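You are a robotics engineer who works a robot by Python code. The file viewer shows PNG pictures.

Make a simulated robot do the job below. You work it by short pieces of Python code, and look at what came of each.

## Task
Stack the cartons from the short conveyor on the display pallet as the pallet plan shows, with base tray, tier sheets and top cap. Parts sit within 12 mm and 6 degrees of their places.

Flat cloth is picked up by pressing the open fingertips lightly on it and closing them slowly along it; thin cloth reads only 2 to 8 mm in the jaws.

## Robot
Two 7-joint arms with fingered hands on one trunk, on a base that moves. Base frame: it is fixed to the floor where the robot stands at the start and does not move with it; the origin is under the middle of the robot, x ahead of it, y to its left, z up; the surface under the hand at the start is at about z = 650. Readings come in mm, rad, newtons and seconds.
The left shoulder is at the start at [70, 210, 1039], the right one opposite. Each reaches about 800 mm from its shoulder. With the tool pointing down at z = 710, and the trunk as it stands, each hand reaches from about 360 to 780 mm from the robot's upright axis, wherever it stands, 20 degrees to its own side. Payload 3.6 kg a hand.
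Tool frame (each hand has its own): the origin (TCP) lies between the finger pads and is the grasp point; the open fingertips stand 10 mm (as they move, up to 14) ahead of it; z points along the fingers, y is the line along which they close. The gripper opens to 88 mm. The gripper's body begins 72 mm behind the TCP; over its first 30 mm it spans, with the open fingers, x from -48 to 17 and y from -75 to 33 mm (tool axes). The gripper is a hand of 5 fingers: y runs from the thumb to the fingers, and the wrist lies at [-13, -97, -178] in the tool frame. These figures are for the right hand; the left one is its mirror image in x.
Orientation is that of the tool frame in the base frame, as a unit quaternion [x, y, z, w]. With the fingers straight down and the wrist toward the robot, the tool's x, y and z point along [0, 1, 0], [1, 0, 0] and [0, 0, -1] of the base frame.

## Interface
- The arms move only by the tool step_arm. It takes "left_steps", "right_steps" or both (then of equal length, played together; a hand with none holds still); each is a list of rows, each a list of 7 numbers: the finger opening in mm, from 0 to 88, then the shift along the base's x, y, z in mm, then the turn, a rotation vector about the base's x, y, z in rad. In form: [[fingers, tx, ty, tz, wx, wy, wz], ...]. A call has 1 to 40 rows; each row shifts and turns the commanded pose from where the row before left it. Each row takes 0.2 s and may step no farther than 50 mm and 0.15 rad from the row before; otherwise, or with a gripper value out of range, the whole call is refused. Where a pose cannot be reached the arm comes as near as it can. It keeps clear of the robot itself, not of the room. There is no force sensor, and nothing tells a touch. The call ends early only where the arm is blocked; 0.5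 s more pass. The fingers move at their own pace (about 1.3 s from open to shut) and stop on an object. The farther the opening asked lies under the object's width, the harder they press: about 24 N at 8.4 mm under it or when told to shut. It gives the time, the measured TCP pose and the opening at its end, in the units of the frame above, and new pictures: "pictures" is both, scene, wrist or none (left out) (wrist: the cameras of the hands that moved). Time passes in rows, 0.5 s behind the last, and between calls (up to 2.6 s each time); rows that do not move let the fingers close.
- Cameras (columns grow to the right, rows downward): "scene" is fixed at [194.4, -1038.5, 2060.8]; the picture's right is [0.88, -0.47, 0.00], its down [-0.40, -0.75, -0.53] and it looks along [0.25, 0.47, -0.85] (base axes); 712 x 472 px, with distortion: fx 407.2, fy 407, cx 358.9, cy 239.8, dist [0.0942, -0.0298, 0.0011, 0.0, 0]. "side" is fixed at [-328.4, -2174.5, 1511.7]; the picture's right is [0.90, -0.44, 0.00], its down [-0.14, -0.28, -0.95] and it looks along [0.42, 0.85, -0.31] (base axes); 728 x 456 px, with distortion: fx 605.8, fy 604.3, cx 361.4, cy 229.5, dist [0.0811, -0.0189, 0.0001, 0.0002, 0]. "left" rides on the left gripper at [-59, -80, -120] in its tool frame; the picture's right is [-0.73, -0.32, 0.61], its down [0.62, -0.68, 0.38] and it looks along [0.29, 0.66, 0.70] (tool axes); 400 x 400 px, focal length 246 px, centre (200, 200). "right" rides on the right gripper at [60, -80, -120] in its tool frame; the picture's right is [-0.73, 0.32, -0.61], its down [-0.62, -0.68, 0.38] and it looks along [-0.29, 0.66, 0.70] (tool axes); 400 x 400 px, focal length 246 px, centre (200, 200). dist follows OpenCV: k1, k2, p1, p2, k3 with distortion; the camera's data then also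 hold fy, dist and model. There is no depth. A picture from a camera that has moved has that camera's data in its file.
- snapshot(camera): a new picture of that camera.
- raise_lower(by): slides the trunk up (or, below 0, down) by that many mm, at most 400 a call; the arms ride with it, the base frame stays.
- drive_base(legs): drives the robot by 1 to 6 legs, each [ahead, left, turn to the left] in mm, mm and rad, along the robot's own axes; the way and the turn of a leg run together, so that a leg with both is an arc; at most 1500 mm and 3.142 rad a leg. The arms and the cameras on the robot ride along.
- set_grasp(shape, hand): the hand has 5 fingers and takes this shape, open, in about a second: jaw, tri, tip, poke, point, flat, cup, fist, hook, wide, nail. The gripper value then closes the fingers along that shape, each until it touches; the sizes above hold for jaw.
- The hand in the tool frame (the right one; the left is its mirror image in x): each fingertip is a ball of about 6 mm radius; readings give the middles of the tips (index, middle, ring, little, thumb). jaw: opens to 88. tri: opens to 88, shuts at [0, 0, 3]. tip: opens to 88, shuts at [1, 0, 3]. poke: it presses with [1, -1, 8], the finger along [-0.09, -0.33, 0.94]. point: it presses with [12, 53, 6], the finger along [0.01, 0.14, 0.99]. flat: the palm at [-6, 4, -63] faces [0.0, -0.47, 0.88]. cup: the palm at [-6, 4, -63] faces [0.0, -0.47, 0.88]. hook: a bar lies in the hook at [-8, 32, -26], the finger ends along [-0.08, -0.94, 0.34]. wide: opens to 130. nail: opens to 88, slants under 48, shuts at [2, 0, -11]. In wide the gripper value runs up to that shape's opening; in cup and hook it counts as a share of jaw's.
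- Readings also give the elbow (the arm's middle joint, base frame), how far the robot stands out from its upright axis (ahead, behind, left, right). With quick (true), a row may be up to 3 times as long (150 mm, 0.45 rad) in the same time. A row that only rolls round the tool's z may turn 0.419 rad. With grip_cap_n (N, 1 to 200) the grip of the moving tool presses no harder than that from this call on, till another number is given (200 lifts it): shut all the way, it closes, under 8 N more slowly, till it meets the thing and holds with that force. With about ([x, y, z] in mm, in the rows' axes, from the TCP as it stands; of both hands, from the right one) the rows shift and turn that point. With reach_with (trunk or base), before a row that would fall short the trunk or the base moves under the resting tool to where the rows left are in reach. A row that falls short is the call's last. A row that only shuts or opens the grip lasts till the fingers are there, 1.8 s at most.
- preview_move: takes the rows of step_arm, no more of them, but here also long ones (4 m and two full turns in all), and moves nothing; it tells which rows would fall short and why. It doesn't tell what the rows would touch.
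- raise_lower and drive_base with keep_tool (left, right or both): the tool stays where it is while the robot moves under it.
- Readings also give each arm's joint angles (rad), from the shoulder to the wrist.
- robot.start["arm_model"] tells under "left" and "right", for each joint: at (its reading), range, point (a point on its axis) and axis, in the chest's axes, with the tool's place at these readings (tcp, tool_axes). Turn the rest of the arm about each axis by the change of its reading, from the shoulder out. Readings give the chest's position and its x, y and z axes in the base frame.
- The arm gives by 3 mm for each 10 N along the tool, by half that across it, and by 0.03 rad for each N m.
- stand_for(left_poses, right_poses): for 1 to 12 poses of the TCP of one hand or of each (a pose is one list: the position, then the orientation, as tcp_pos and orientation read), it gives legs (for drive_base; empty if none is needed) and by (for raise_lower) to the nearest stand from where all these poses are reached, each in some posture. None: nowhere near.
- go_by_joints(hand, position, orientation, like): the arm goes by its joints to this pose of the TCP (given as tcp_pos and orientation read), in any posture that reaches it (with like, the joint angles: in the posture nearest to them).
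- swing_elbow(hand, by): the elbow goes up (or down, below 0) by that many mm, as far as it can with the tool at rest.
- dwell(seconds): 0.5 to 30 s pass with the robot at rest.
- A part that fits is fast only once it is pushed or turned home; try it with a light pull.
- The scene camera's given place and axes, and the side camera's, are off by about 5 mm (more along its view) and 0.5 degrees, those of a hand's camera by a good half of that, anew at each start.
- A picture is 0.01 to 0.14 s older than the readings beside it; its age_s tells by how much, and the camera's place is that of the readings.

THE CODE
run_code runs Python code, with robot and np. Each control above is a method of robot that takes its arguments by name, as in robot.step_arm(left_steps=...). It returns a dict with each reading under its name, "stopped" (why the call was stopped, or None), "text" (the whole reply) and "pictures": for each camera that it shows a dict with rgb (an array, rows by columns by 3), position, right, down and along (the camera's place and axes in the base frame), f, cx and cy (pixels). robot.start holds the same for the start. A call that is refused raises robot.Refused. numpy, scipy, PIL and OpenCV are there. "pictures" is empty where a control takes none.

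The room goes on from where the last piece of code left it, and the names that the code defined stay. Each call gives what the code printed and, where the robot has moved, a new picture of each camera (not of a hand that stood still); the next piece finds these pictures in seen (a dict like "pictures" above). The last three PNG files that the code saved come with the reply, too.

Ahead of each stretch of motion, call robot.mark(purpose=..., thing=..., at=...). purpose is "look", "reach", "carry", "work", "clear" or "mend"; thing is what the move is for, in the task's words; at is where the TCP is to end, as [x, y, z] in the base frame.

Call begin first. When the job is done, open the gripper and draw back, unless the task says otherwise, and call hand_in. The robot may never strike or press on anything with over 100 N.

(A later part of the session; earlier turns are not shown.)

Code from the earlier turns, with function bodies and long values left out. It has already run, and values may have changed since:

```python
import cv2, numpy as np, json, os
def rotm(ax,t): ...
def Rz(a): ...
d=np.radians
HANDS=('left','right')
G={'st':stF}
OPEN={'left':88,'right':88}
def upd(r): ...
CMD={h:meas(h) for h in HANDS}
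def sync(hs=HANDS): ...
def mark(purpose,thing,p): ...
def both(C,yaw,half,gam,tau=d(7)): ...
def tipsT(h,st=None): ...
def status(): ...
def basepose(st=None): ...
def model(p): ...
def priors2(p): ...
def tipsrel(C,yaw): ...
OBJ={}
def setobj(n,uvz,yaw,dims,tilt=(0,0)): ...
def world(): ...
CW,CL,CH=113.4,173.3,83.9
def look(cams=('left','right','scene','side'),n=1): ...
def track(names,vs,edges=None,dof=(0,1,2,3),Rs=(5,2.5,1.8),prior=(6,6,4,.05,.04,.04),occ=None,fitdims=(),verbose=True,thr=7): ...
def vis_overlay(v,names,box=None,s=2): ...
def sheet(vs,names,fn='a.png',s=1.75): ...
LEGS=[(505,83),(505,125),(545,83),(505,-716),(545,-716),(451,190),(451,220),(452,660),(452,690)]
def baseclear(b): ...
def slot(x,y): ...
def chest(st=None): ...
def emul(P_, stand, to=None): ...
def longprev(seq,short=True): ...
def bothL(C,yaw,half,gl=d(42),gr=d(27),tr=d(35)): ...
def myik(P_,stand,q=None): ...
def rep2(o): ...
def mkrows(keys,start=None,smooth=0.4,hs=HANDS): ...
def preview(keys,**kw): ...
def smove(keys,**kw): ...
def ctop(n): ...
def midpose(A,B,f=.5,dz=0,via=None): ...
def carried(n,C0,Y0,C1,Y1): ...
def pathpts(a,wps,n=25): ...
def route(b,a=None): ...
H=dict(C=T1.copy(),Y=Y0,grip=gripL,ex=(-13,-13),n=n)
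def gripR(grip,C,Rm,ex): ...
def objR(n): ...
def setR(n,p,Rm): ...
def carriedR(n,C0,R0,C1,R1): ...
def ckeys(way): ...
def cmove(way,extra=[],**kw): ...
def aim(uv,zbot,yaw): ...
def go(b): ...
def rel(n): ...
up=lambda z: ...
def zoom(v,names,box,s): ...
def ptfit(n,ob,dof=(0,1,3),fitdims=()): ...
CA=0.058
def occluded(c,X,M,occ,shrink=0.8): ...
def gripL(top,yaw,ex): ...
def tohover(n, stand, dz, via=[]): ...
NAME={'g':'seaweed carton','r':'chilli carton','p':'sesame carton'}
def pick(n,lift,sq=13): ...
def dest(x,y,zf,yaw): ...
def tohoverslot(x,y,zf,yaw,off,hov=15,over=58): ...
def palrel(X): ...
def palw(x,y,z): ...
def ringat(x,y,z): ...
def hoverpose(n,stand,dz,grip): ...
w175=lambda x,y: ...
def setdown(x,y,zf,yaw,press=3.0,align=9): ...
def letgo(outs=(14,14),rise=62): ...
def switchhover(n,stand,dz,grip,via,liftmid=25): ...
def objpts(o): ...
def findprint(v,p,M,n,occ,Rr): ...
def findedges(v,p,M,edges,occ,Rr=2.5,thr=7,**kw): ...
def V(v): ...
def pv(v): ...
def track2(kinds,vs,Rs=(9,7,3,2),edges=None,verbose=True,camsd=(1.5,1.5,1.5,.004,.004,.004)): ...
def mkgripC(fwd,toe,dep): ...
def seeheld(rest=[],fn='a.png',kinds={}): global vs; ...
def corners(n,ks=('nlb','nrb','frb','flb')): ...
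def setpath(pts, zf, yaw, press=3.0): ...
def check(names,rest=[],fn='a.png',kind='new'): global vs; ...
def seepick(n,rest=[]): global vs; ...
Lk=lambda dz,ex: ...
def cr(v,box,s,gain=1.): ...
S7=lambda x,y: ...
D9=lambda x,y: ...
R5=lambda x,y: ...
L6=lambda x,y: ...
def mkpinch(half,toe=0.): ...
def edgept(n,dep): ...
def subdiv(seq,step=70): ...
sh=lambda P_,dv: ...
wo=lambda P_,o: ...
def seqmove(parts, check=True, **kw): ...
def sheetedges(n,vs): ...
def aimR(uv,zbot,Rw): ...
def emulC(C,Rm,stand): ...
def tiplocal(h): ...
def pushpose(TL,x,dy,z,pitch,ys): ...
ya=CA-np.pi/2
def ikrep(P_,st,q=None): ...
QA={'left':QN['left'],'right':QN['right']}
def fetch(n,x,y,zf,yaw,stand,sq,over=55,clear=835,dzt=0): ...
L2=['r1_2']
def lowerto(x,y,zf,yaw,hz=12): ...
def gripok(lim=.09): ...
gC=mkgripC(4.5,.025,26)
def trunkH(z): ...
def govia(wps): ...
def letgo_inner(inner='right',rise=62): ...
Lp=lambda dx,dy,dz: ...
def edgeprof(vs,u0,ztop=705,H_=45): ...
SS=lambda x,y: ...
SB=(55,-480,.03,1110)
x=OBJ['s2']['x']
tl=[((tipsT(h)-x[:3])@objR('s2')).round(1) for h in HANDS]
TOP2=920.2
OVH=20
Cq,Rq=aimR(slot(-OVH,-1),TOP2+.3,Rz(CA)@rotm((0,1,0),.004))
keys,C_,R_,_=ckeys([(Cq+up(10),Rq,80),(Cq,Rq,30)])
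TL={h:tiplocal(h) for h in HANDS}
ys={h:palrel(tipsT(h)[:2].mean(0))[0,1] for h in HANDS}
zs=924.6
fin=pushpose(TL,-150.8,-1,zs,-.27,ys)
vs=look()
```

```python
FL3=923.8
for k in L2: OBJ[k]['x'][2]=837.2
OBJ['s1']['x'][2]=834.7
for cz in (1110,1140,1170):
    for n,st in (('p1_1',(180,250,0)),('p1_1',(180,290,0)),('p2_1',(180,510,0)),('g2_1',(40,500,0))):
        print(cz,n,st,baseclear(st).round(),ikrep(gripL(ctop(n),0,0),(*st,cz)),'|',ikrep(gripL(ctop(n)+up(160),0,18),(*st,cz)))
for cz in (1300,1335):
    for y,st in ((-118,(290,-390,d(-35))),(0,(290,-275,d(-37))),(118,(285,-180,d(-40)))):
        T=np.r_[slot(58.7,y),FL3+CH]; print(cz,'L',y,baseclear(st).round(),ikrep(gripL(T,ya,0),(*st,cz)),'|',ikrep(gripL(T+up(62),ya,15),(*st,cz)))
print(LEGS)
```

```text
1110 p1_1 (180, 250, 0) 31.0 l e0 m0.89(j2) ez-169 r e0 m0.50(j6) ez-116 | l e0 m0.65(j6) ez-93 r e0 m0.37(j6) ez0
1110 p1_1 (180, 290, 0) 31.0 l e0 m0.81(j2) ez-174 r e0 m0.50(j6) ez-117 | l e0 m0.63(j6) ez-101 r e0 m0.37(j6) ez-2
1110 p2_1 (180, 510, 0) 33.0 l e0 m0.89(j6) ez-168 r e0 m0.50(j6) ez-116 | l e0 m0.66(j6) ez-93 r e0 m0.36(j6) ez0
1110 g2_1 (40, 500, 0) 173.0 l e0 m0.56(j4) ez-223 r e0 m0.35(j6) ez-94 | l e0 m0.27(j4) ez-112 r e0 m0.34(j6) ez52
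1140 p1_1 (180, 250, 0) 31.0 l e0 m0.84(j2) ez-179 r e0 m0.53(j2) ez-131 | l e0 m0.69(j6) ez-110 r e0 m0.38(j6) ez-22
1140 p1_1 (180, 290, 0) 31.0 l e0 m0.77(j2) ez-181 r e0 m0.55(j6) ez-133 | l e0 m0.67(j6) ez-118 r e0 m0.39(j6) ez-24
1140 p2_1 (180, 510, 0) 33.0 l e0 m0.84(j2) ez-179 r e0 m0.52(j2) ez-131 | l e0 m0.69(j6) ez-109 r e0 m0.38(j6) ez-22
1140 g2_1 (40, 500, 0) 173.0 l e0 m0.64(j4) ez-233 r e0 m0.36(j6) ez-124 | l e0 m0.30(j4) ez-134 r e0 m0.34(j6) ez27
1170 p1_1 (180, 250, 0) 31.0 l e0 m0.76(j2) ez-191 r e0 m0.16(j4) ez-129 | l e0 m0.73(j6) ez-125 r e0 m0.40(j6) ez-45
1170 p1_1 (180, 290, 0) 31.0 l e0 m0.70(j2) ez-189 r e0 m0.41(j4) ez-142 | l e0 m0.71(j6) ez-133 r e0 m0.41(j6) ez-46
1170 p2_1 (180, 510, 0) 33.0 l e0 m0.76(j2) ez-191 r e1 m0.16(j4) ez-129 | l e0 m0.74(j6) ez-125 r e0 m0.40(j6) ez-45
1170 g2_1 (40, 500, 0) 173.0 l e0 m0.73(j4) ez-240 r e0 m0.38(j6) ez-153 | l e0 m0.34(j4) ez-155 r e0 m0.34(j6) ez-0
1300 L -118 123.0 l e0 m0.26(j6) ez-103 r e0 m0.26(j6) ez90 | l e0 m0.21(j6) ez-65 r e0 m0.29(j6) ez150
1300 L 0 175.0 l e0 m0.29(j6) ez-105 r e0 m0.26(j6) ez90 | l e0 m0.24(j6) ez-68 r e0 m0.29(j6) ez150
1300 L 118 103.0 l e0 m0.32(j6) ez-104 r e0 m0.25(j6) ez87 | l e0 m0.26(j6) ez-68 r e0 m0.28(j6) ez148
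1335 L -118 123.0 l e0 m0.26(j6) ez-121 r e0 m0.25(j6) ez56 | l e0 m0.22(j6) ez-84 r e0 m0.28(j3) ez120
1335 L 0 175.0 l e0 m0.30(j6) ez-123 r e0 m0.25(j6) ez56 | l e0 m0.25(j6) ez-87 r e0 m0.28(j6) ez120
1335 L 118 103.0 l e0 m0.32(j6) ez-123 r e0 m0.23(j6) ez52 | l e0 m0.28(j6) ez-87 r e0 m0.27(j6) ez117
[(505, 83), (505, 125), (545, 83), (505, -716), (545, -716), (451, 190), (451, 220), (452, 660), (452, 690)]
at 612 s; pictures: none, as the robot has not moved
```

```python
back=pushpose(TL,-192,-1,zs+12,-.3,ys)
mark('clear','tier sheet',back['right'][0]); smove([(back,90)])
n='p1_1'; ST_=(178,255,0,1110)
mark('reach',NAME[n[0]],gripL(ctop(n),0,0)['right'][0])
wps=[np.array([54,-110,0.01]),np.array(ST_[:3],float)]
cl=min(baseclear(p) for p in pathpts(basepose(),wps)); print(cl); assert cl>25
govia(wps)
for h in HANDS: upd(robot.set_grasp(shape='flat',hand=h)); OPEN[h]=88
sync(); C=ctop(n)+up(75); hov=gripR(gripL,C,Rz(0),18)
smove([(midpose(CMD,hov,.5,45),230),(hov,230)]); H.update(C=C,R=Rz(0),ex=np.array([18.,18.]),n=None,grip=gripL)
status(); seepick(n,['r1_1','p2_1','r2_1']); sheet(vs,[n,'r1_1','p2_1','r2_1'])
```

```text
rows 5 every row is in reach
33.0
clear 33.0 t 613.4
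base [172.106 261.394   0.004] t 618.3
rows 18 every row is in reach
t 624.3 chest z 1109.2
left tcp [859.56 364.87 844.3 ] dev [-0.47 -0.6  -1.31] rot [-0.003 -0.    -0.001] q [ 0.68  0.23 -0.29  1.25  0.82 -1.06  1.58] elb [450.37 535.71 893.8 ] open 80.5
right tcp [850.77 109.41 801.  ] dev [ 0.12 -2.21  0.68] rot [0.004 0.004 0.004] q [ 1.34  0.38 -1.51  0.98  1.24 -1.01 -0.66] elb [ 528.86  -30.75 1040.9 ] open 0.2
p1_1 [881.91 302.3  651.11] yaw -0.013 tilt 0.000 0.000 moved [ 0.16  0.18 -0.32] sd [0.4 0.5 0.4] [9, 14, 5, 6]
r1_1 [716.49 302.22 651.88] yaw -0.017 tilt 0.000 0.000 moved [ 0.14 -0.06  0.15] sd [0.4 0.5 0.4] [8, 4, 2, 5]
p2_1 [881.2  567.64 650.82] yaw -0.009 tilt 0.000 0.000 moved [-0.35  1.36 -0.49] sd [0.6 0.6 0.7] [7, 0, 2, 3]
r2_1 [715.97 567.05 650.23] yaw -0.029 tilt 0.000 0.000 moved [-1.24 -0.11 -0.4 ] sd [0.7 1.2 0.7] [0, 0, 8, 6]
 cams {'left': [-0.3, 0.2, 0.8, -0.2, -1.4, 0.9], 'right': [0.3, -0.2, -0.3, -0.4, -0.7, 0.0]}
at 624 s; pictures: scene, right, left, side, a.png
```

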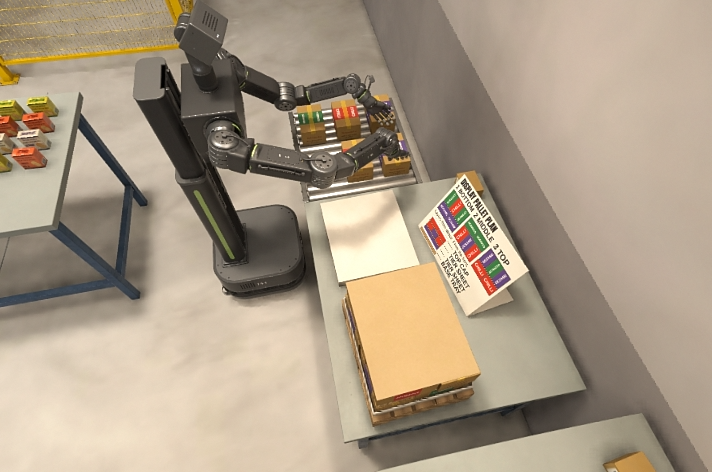

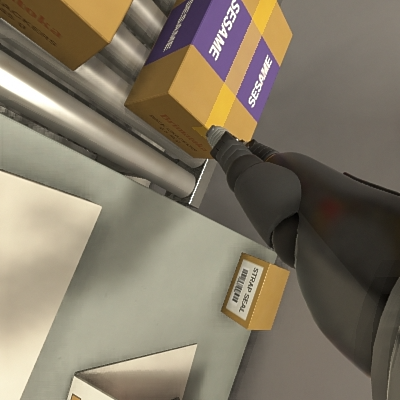

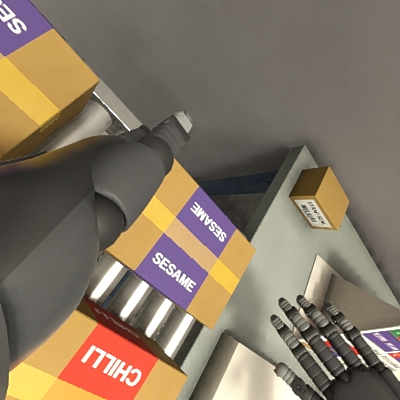

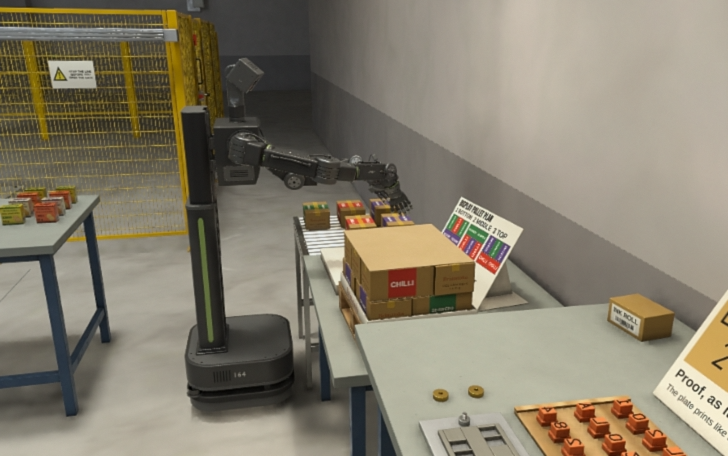

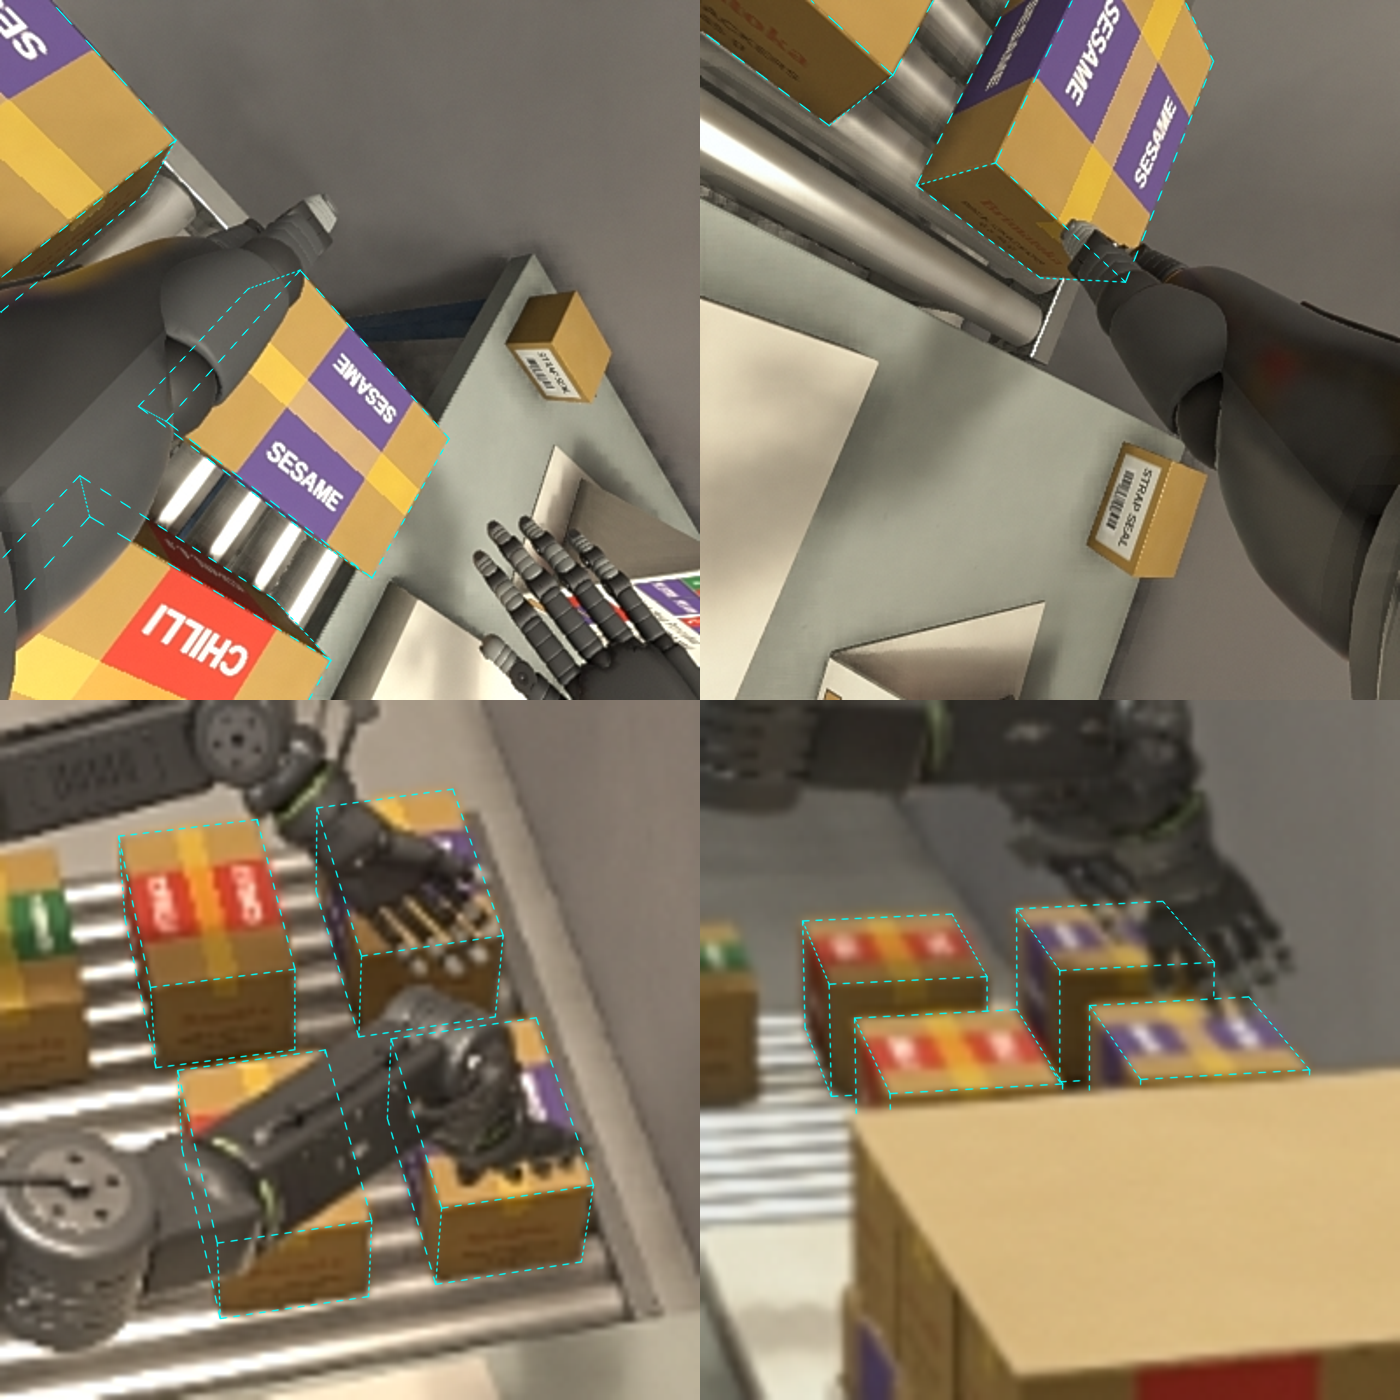

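```python
def gripL2(top,yaw,ex): return gripL(np.array(top,float)+Rz(yaw)@[1.5,0,-1],yaw,ex)
H['grip']=gripL2
CZ3=1310; SP=(290,-390,d(-35),CZ3)
fetch(n,58.7,-118,FL3,ya,SP,10,over=58,dzt=CZ3-G['st']['chest position'][2],clear=752)
trunkH(CZ3); seeheld(['r1_1','p2_1']); status(); print(gripok(),route(SP))
if gripok():
    go(SP); seeheld(['s2']); print(rel(n),corners(n)); status()
```

```text
rows 8 every row is in reach
rows 16 every row is in reach
p1_1 [725.41 308.59 979.67] yaw -0.923 tilt 0.006 -0.028 moved [ 3.69  4.06 -1.73] sd [0.3 0.5 0.4] [9, 11, 12, 9]
r1_1 [716.08 303.36 651.88] yaw -0.016 tilt 0.000 0.000 moved [-0.41  1.14  0.  ] sd [0.4 0.5 0. ] [2, 13, 13, 5]
p2_1 [881.32 566.93 650.82] yaw -0.016 tilt 0.000 0.000 moved [ 0.12 -0.71  0.  ] sd [0.6 0.8 0. ] [0, 0, 6, 7]
 cams {'left': [0.3, -0.6, 1.6, -1.2, 2.9, 1.1], 'right': [-1.8, 2.1, -0.5, 0.6, 0.9, -0.1]}
 in clamp [-1.96  3.23 -1.76] [ 0.026 -0.013 -0.025] devs [[0.8, 7.2, -0.3], [-2.6, -3.1, -3.6]]
 tips [[[27.8, 94.7, -12.4], [19.5, 90.4, -31.0], [1.0, 88.6, -36.6], [-27.2, 88.8, -33.2]], [[-8.2, -91.8, -29.1], [13.4, -91.7, -29.4], [26.1, -98.9, -15.0], [32.8, -112.1, 7.4]]]
t 633.8 chest z 1308.5
left tcp [ 742.88  346.22 1099.3 ] dev [ 6.1   3.84 -0.28] rot [ 0.024 -0.019  0.012] q [ 1.01  0.55 -0.86  1.2   1.78 -1.34  0.95] elb [ 480.55  619.71 1180.6 ] open 0.1
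right tcp [ 572.07  226.6  1050.7 ] dev [-4.07  0.09 -3.6 ] rot [-0.022  0.018 -0.014] q [ 1.91  0.14 -2.12  1.98  1.41 -1.34  1.4 ] elb [ 535.3    33.01 1398.8 ] open 80.4
True [array([180., -40.,   0.]), array([ 290.  , -390.  ,   -0.61])]
route [[180.0, -40.0, 0.0], [290.0, -390.0, -0.61]] t 633.8
base [ 290.605 -387.828   -0.613] t 658.8
p1_1 [ 768.   -666.    978.44] yaw -1.520 tilt 0.026 -0.020 moved [ 3.94  2.3  -1.24] sd [0.3 0.3 0.4] [11, 11, 13, 12]
s2 [ 694.65 -558.39  921.5 ] yaw 0.051 tilt 0.000 0.000 moved [ 1.21 -0.79  0.  ] sd [0.3 0.4 0. ] [1, 3, 6, 6]
 cams {'left': [-1.3, -0.0, 1.7, 0.8, -1.0, 1.3], 'right': [-2.2, -0.1, -0.4, 5.4, 0.9, 1.6]}
 in clamp [-0.87  7.7  -3.01] [ 0.021  0.025 -0.005] devs [[0.9, 11.5, -0.7], [-1.2, -1.1, -3.7]]
 tips [[[29.6, 95.0, -9.2], [20.8, 90.7, -28.9], [1.8, 90.0, -35.1], [-26.2, 89.7, -32.2]], [[-8.1, -92.2, -29.4], [13.6, -90.9, -27.5], [25.2, -101.8, -13.6], [30.9, -115.3, 9.0]]]
(array([  65.59, -112.2 ]), -0.3) [[152.5, -56.0, 981.7], [-20.7, -55.0, 978.0], [-21.3, -168.4, 975.2], [151.9, -169.4, 978.9]]
t 658.8 chest z 1309.5
left tcp [ 804.41 -647.53 1098.9 ] dev [11.54 -0.23 -0.68] rot [ 0.008 -0.033  0.015] q [ 1.01  0.55 -0.86  1.2   1.78 -1.34  0.95] elb [ 741.74 -278.07 1180.7 ] open 0.1
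right tcp [ 593.6  -647.86 1050.6 ] dev [-1.2   1.11 -3.7 ] rot [-0.004  0.028 -0.015] q [ 1.92  0.15 -2.12  1.99  1.42 -1.34  1.4 ] elb [ 452.19 -785.05 1396.2 ] open 0.0
at 659 s; pictures: scene, right, left, side, a.png
```

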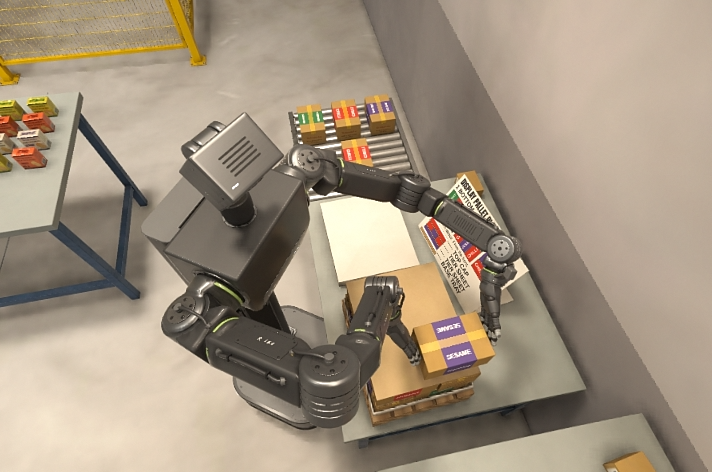

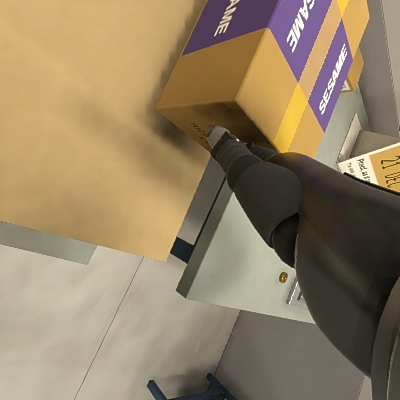

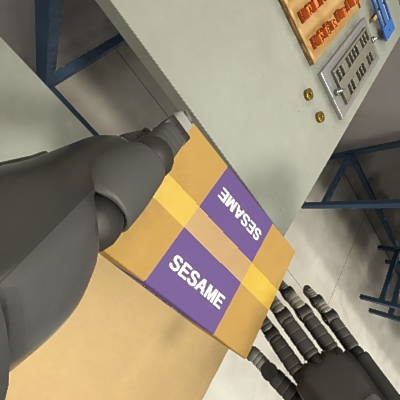

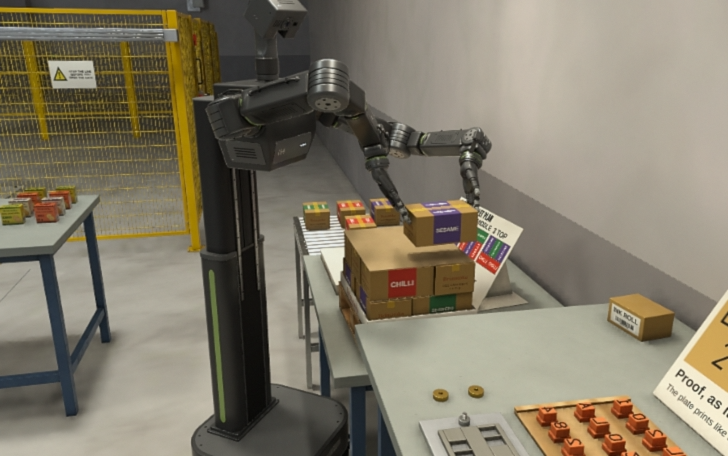

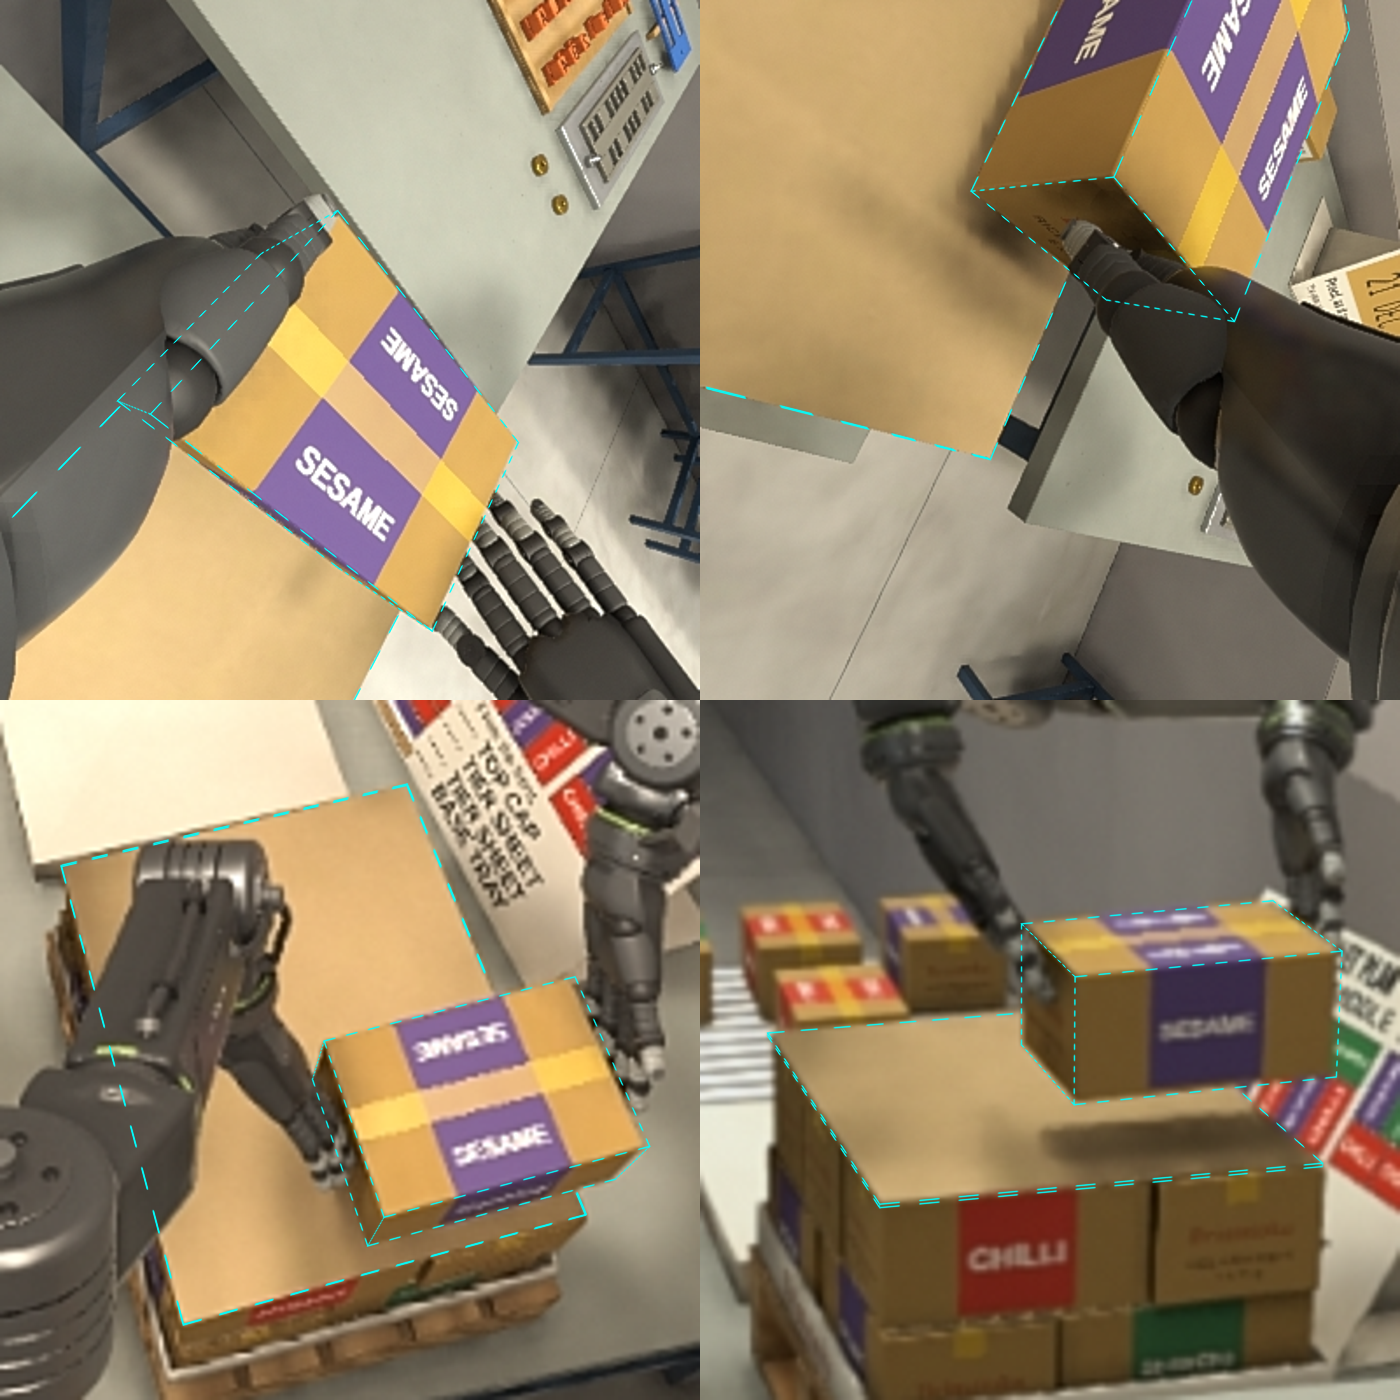

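```python
Cq,Rq=aim(slot(57.5,-119.5),FL3+10,ya); cmove([(Cq+up(8),Rq,90),(Cq,Rq,45)])
seeheld(['s2']); print(rel(n),corners(n))
x_=OBJ[n]['x']
if max(abs(x_[4]),abs(x_[5]))<.025:
    setpath([(57.5,-119.7,4,30)],FL3,ya); letgo(); check([n],['s2']); print(corners(n)); L3=[n]; status()
```

```text
rows 6 every row is in reach
p1_1 [ 758.75 -673.89  933.33] yaw -1.517 tilt -0.025 0.002 moved [-1.08 -1.13 -0.47] sd [0.3 0.4 0.4] [10, 10, 12, 11]
s2 [ 695.11 -558.17  921.5 ] yaw 0.056 tilt 0.000 0.000 moved [0.45 0.22 0.  ] sd [0.4 0.4 0. ] [1, 1, 6, 5]
 cams {'left': [-0.2, -0.2, 1.5, 2.4, -0.8, 0.9], 'right': [-2.1, -0.8, -1.9, 4.6, -1.1, -1.4]}
 in clamp [-1.94  6.86 -3.49] [ 0.018 -0.    -0.01 ] devs [[0.3, 10.1, 0.4], [-1.9, -1.4, -4.8]]
 tips [[[29.5, 94.6, -8.0], [20.8, 89.4, -26.1], [1.1, 89.5, -33.2], [-26.7, 89.1, -29.6]], [[-9.7, -92.6, -28.5], [12.3, -93.0, -28.2], [25.4, -100.9, -14.9], [31.8, -114.6, 7.4]]]
(array([  55.91, -119.56]), -0.1) [[142.7, -63.1, 931.6], [-30.6, -62.7, 932.2], [-30.9, -176.1, 935.1], [142.4, -176.4, 934.5]]
at 661 s; pictures: scene, right, left, side, a.png
```

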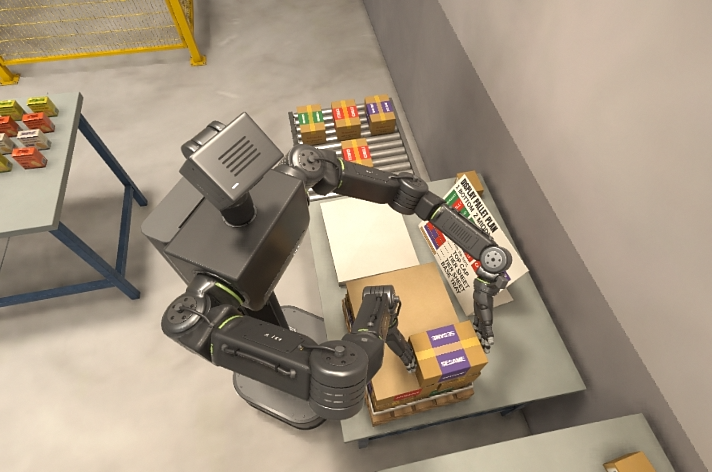

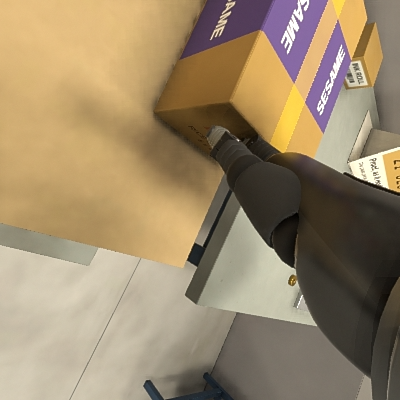

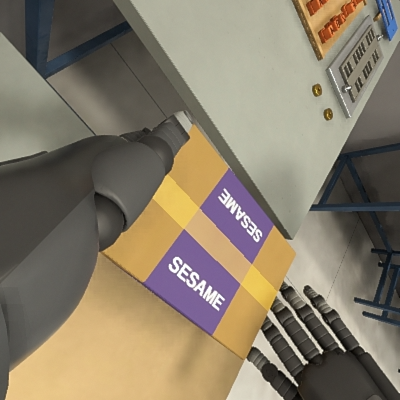

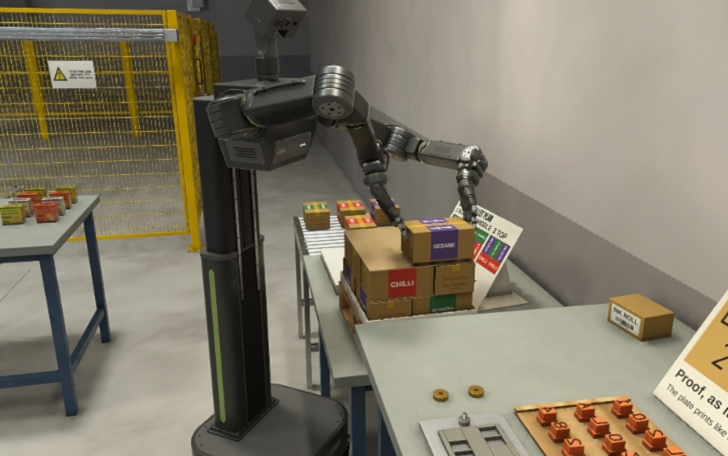

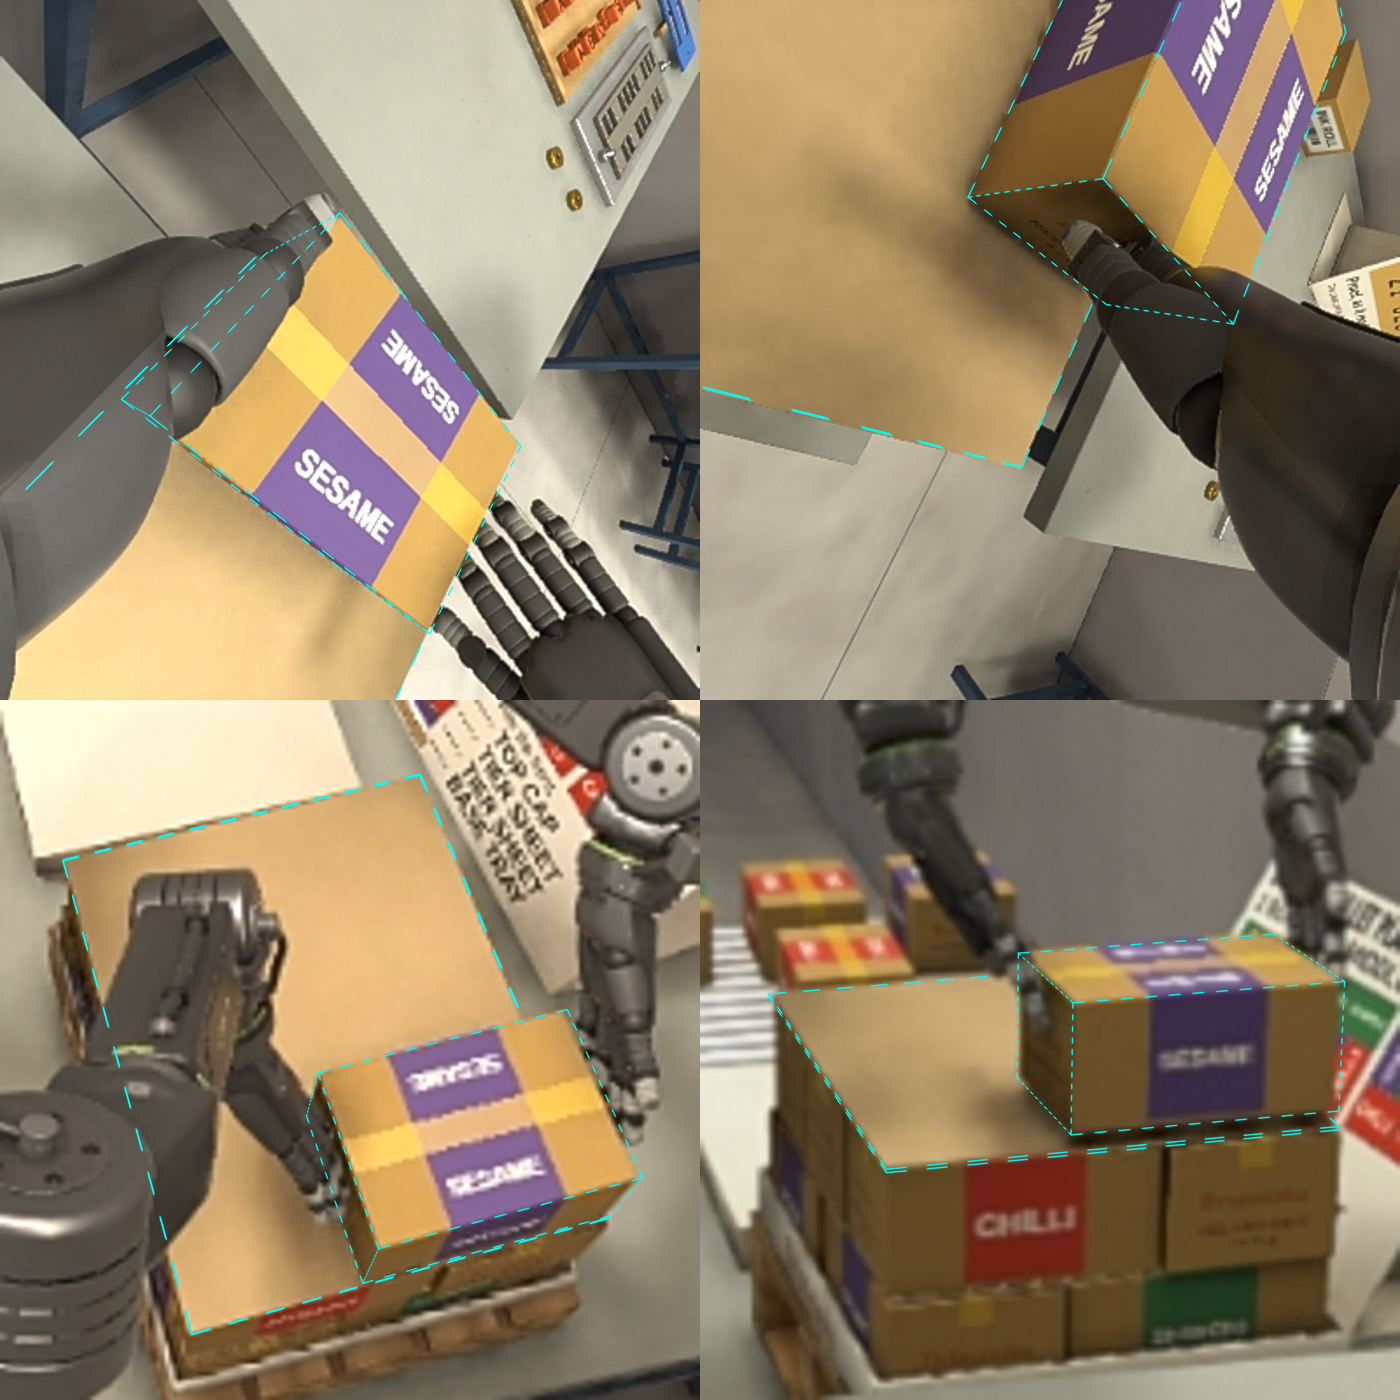

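```python
setpath([(57.5,-120.3,5,30)],FL3,ya); letgo(); check([n],['s2']); print(corners(n)); L3=[n]; status()
```

```text
rows 5 every row is in reach
rows 13 every row is in reach
p1_1 [ 762.45 -670.47  923.8 ] yaw -1.524 tilt 0.000 0.000 moved [2.57 3.09 0.  ] sd [0.2 0.3 0. ] [9, 12, 13, 12]
s2 [ 697.61 -557.61  921.5 ] yaw 0.055 tilt 0.000 0.000 moved [2.51 0.56 0.  ] sd [0.3 0.4 0. ] [1, 2, 6, 5]
 cams {'left': [-1.2, 1.1, 2.1, -1.2, -0.6, -2.5], 'right': [-1.1, -0.3, -0.7, 0.2, -3.1, -0.9]}
p1_1 (array([  59.79, -116.35]), -0.5)
s2 (array([ 1.39, -0.03]), -0.0)
[[147.0, -60.5, 923.8], [-26.3, -58.8, 923.8], [-27.4, -172.2, 923.8], [145.9, -173.9, 923.8]]
t 666.5 chest z 1308.3
left tcp [ 823.16 -650.89 1105.1 ] dev [ 3.18 -2.73  2.41] rot [ 0.003 -0.     0.   ] q [ 1.16  0.56 -1.11  1.02  2.05 -1.28  0.8 ] elb [ 758.75 -289.11 1210.7 ] open 0.1
right tcp [ 569.71 -653.07 1061.4 ] dev [ 2.47  3.78 -1.15] rot [-0.006  0.003 -0.   ] q [ 2.01  0.16 -2.16  2.1   1.42 -1.3   1.44] elb [ 440.4  -782.41 1423.3 ] open 0.0
at 666 s; pictures: scene, right, left, side, a.png
```

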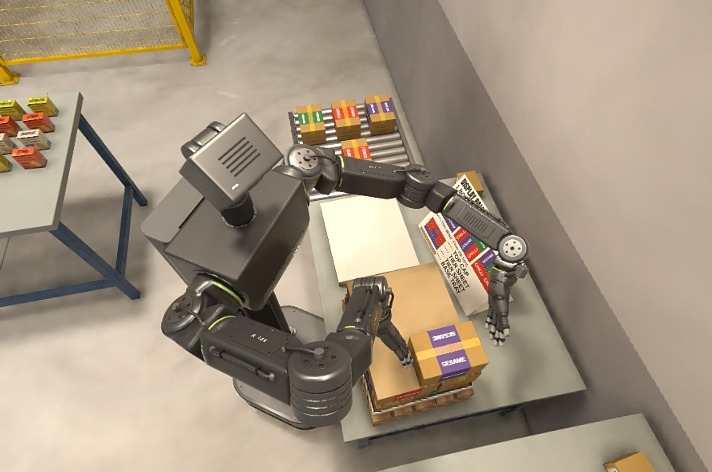

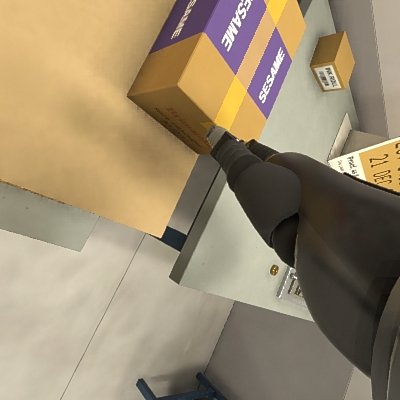

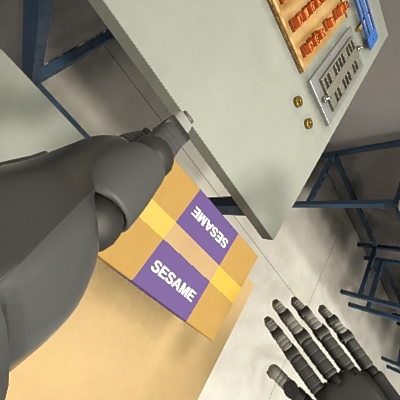

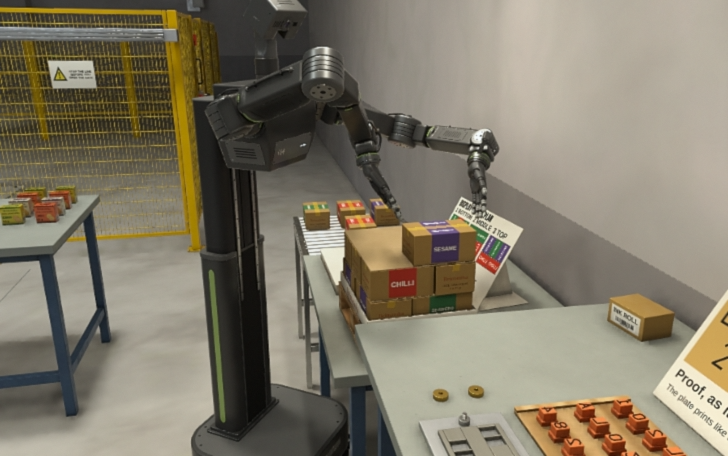

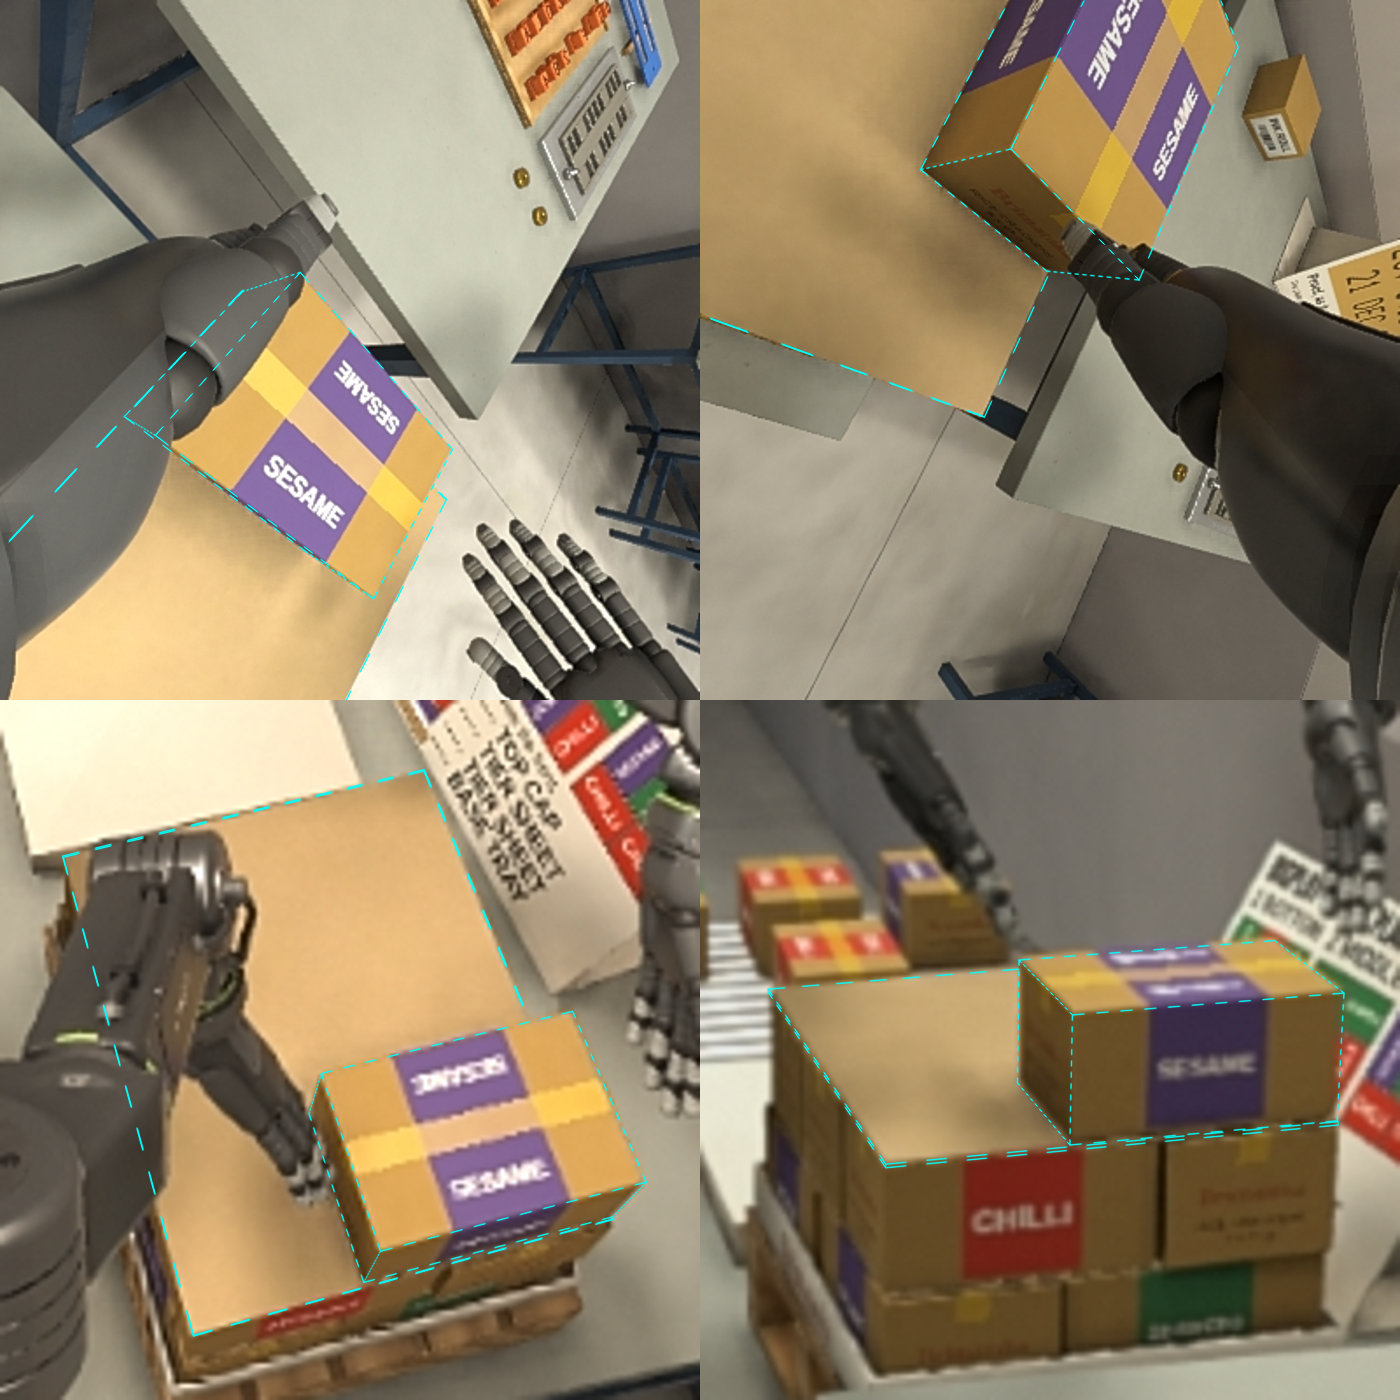

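```python
n='g2_1'
for cz in (1308,1270):
  for u in (40,90,140):
    st=(u,510,0,cz); print(st,ikrep(gripL2(ctop(n),0,0),st),'|',ikrep(gripL2(ctop(n)+up(330),0,18),st))
for n2,u in (('r1_1',170),('r2_1',170)):
  for cz in (1350,1308,1270):
    st=(u,ctop(n2)[1]-60,0,cz); print(n2,st,ikrep(gC(ctop(n2),0,0),st,QA),'|',ikrep(gC(ctop(n2)+up(330),0,18),st,QA))
for cz in (1350,1308,1270):
  for y,st in ((-88.7,(60,-510,d(-5))),(88.7,(60,-340,d(-5)))):
        T=np.r_[slot(-88.7,y),FL3+CH]; print(cz,'   C',y,ikrep(gC(T,CA,0),(*st,cz),QA),'|',ikrep(gC(T+up(62),CA,15),(*st,cz),QA))
```

```text
(40, 510, 0, 1308) l e0 m0.96(j2) ez-252 r e0 m0.66(j6) ez-240 | l e0 m0.30(j4) ez-143 r e0 m0.34(j6) ez24
(90, 510, 0, 1308) l e0 m0.97(j2) ez-266 r e0 m0.58(j6) ez-247 | l e0 m0.12(j4) ez-145 r e0 m0.28(j4) ez35
(140, 510, 0, 1308) l e0 m0.98(j2) ez-268 r e0 m0.52(j6) ez-253 | l e24 m0.00(j4) ez-139 r e0 m0.10(j4) ez47
(40, 510, 0, 1270) l e0 m0.98(j2) ez-257 r e0 m0.55(j6) ez-223 | l e0 m0.26(j4) ez-114 r e0 m0.34(j6) ez56
(90, 510, 0, 1270) l e0 m0.97(j4) ez-264 r e0 m0.48(j6) ez-229 | l e0 m0.08(j4) ez-112 r e0 m0.26(j4) ez67
(140, 510, 0, 1270) l e0 m0.85(j4) ez-263 r e0 m0.42(j6) ez-237 | l e55 m0.00(j4) ez-94 r e0 m0.07(j4) ez81
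r1_1 (170, np.float64(243.36486277738902), 0, 1350) l e0 m0.66(j7) ez-226 r e0 m0.56(j2) ez-252 | l e0 m0.49(j4) ez-148 r e0 m0.37(j6) ez-216
r1_1 (170, np.float64(243.36486277738902), 0, 1308) l e0 m0.97(j3) ez-213 r e0 m0.63(j2) ez-276 | l e0 m0.43(j4) ez-121 r e0 m0.33(j6) ez-181
r1_1 (170, np.float64(243.36486277738902), 0, 1270) l e0 m1.01(j2) ez-236 r e0 m0.66(j2) ez-281 | l e0 m0.40(j4) ez-95 r e0 m0.31(j6) ez-143
r2_1 (170, np.float64(507.0481262066221), 0, 1350) l e0 m0.64(j7) ez-227 r e0 m0.55(j2) ez-251 | l e0 m0.49(j4) ez-149 r e0 m0.38(j6) ez-217
r2_1 (170, np.float64(507.0481262066221), 0, 1308) l e0 m0.95(j3) ez-213 r e0 m0.62(j2) ez-275 | l e0 m0.43(j4) ez-122 r e0 m0.33(j6) ez-183
r2_1 (170, np.float64(507.0481262066221), 0, 1270) l e0 m1.01(j2) ez-236 r e0 m0.66(j2) ez-281 | l e0 m0.40(j4) ez-96 r e0 m0.31(j6) ez-145
1350    C -88.7 l e0 m0.34(j6) ez-281 r e0 m0.79(j4) ez-134 | l e0 m0.20(j6) ez-249 r e0 m0.70(j4) ez-102
1350    C 88.7 l e0 m0.33(j6) ez-284 r e0 m0.74(j4) ez-135 | l e0 m0.18(j6) ez-251 r e0 m0.65(j4) ez-102
1308    C -88.7 l e0 m0.23(j6) ez-264 r e0 m0.71(j4) ez-116 | l e0 m0.14(j6) ez-207 r e0 m0.65(j4) ez-84
1308    C 88.7 l e0 m0.22(j6) ez-267 r e0 m0.66(j4) ez-117 | l e0 m0.13(j6) ez-208 r e0 m0.60(j4) ez-84
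1270    C -88.7 l e0 m0.16(j6) ez-235 r e0 m0.65(j4) ez-99 | l e0 m0.13(j6) ez-157 r e0 m0.62(j4) ez-67
1270    C 88.7 l e0 m0.14(j6) ez-238 r e0 m0.60(j4) ez-100 | l e0 m0.11(j6) ez-157 r e0 m0.57(j4) ez-67
at 666 s; pictures: none, as the robot has not moved
```

```python
ST_=(42,505,0,G['st']['chest position'][2])
tohover(n,ST_,330); go(ST_); seepick(n,['r2_1','r1_1']); sheet(vs,[n,'r2_1','r1_1']); status()
```

```text
rows 9 every row is in reach
route [[210.0, -160.0, 0.0], [42.0, 505.0, 0.0]] t 668.9
base [ 41.527 502.198   0.005] t 674.7
g2_1 [551.   566.41 650.68] yaw -0.020 tilt 0.000 0.000 moved [ 0.17  0.98 -0.86] sd [0.3 0.5 0.5] [8, 14, 12, 8]
r2_1 [716.52 566.8  650.48] yaw -0.015 tilt 0.000 0.000 moved [ 0.55 -0.24  0.25] sd [0.3 0.5 0.4] [9, 14, 11, 6]
r1_1 [716.21 304.05 651.4 ] yaw -0.018 tilt 0.000 0.000 moved [ 0.13  0.68 -0.48] sd [0.3 0.5 0.4] [15, 14, 13, 6]
 cams {'left': [-0.2, 0.1, 0.6, -1.4, -0.9, 0.3], 'right': [0.2, 0.2, 0.0, -0.9, 0.2, -0.5]}
t 674.7 chest z 1309.8
left tcp [ 532.61  628.63 1100.6 ] dev [1.62 0.14 0.87] rot [ 0.004  0.004 -0.003] q [ 0.91  1.16 -1.2   2.21  0.82 -0.69  2.65] elb [ 226.42  984.52 1226.9 ] open 0.1
right tcp [ 524.62  376.52 1051.7 ] dev [ 1.76  1.92 -2.74] rot [-0.003 -0.006  0.   ] q [ 1.92  0.61 -2.21  2.05  1.14 -0.9   0.28] elb [ 364.6   136.08 1384.3 ] open 0.0
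at 675 s; pictures: scene, right, left, side, a.png
```

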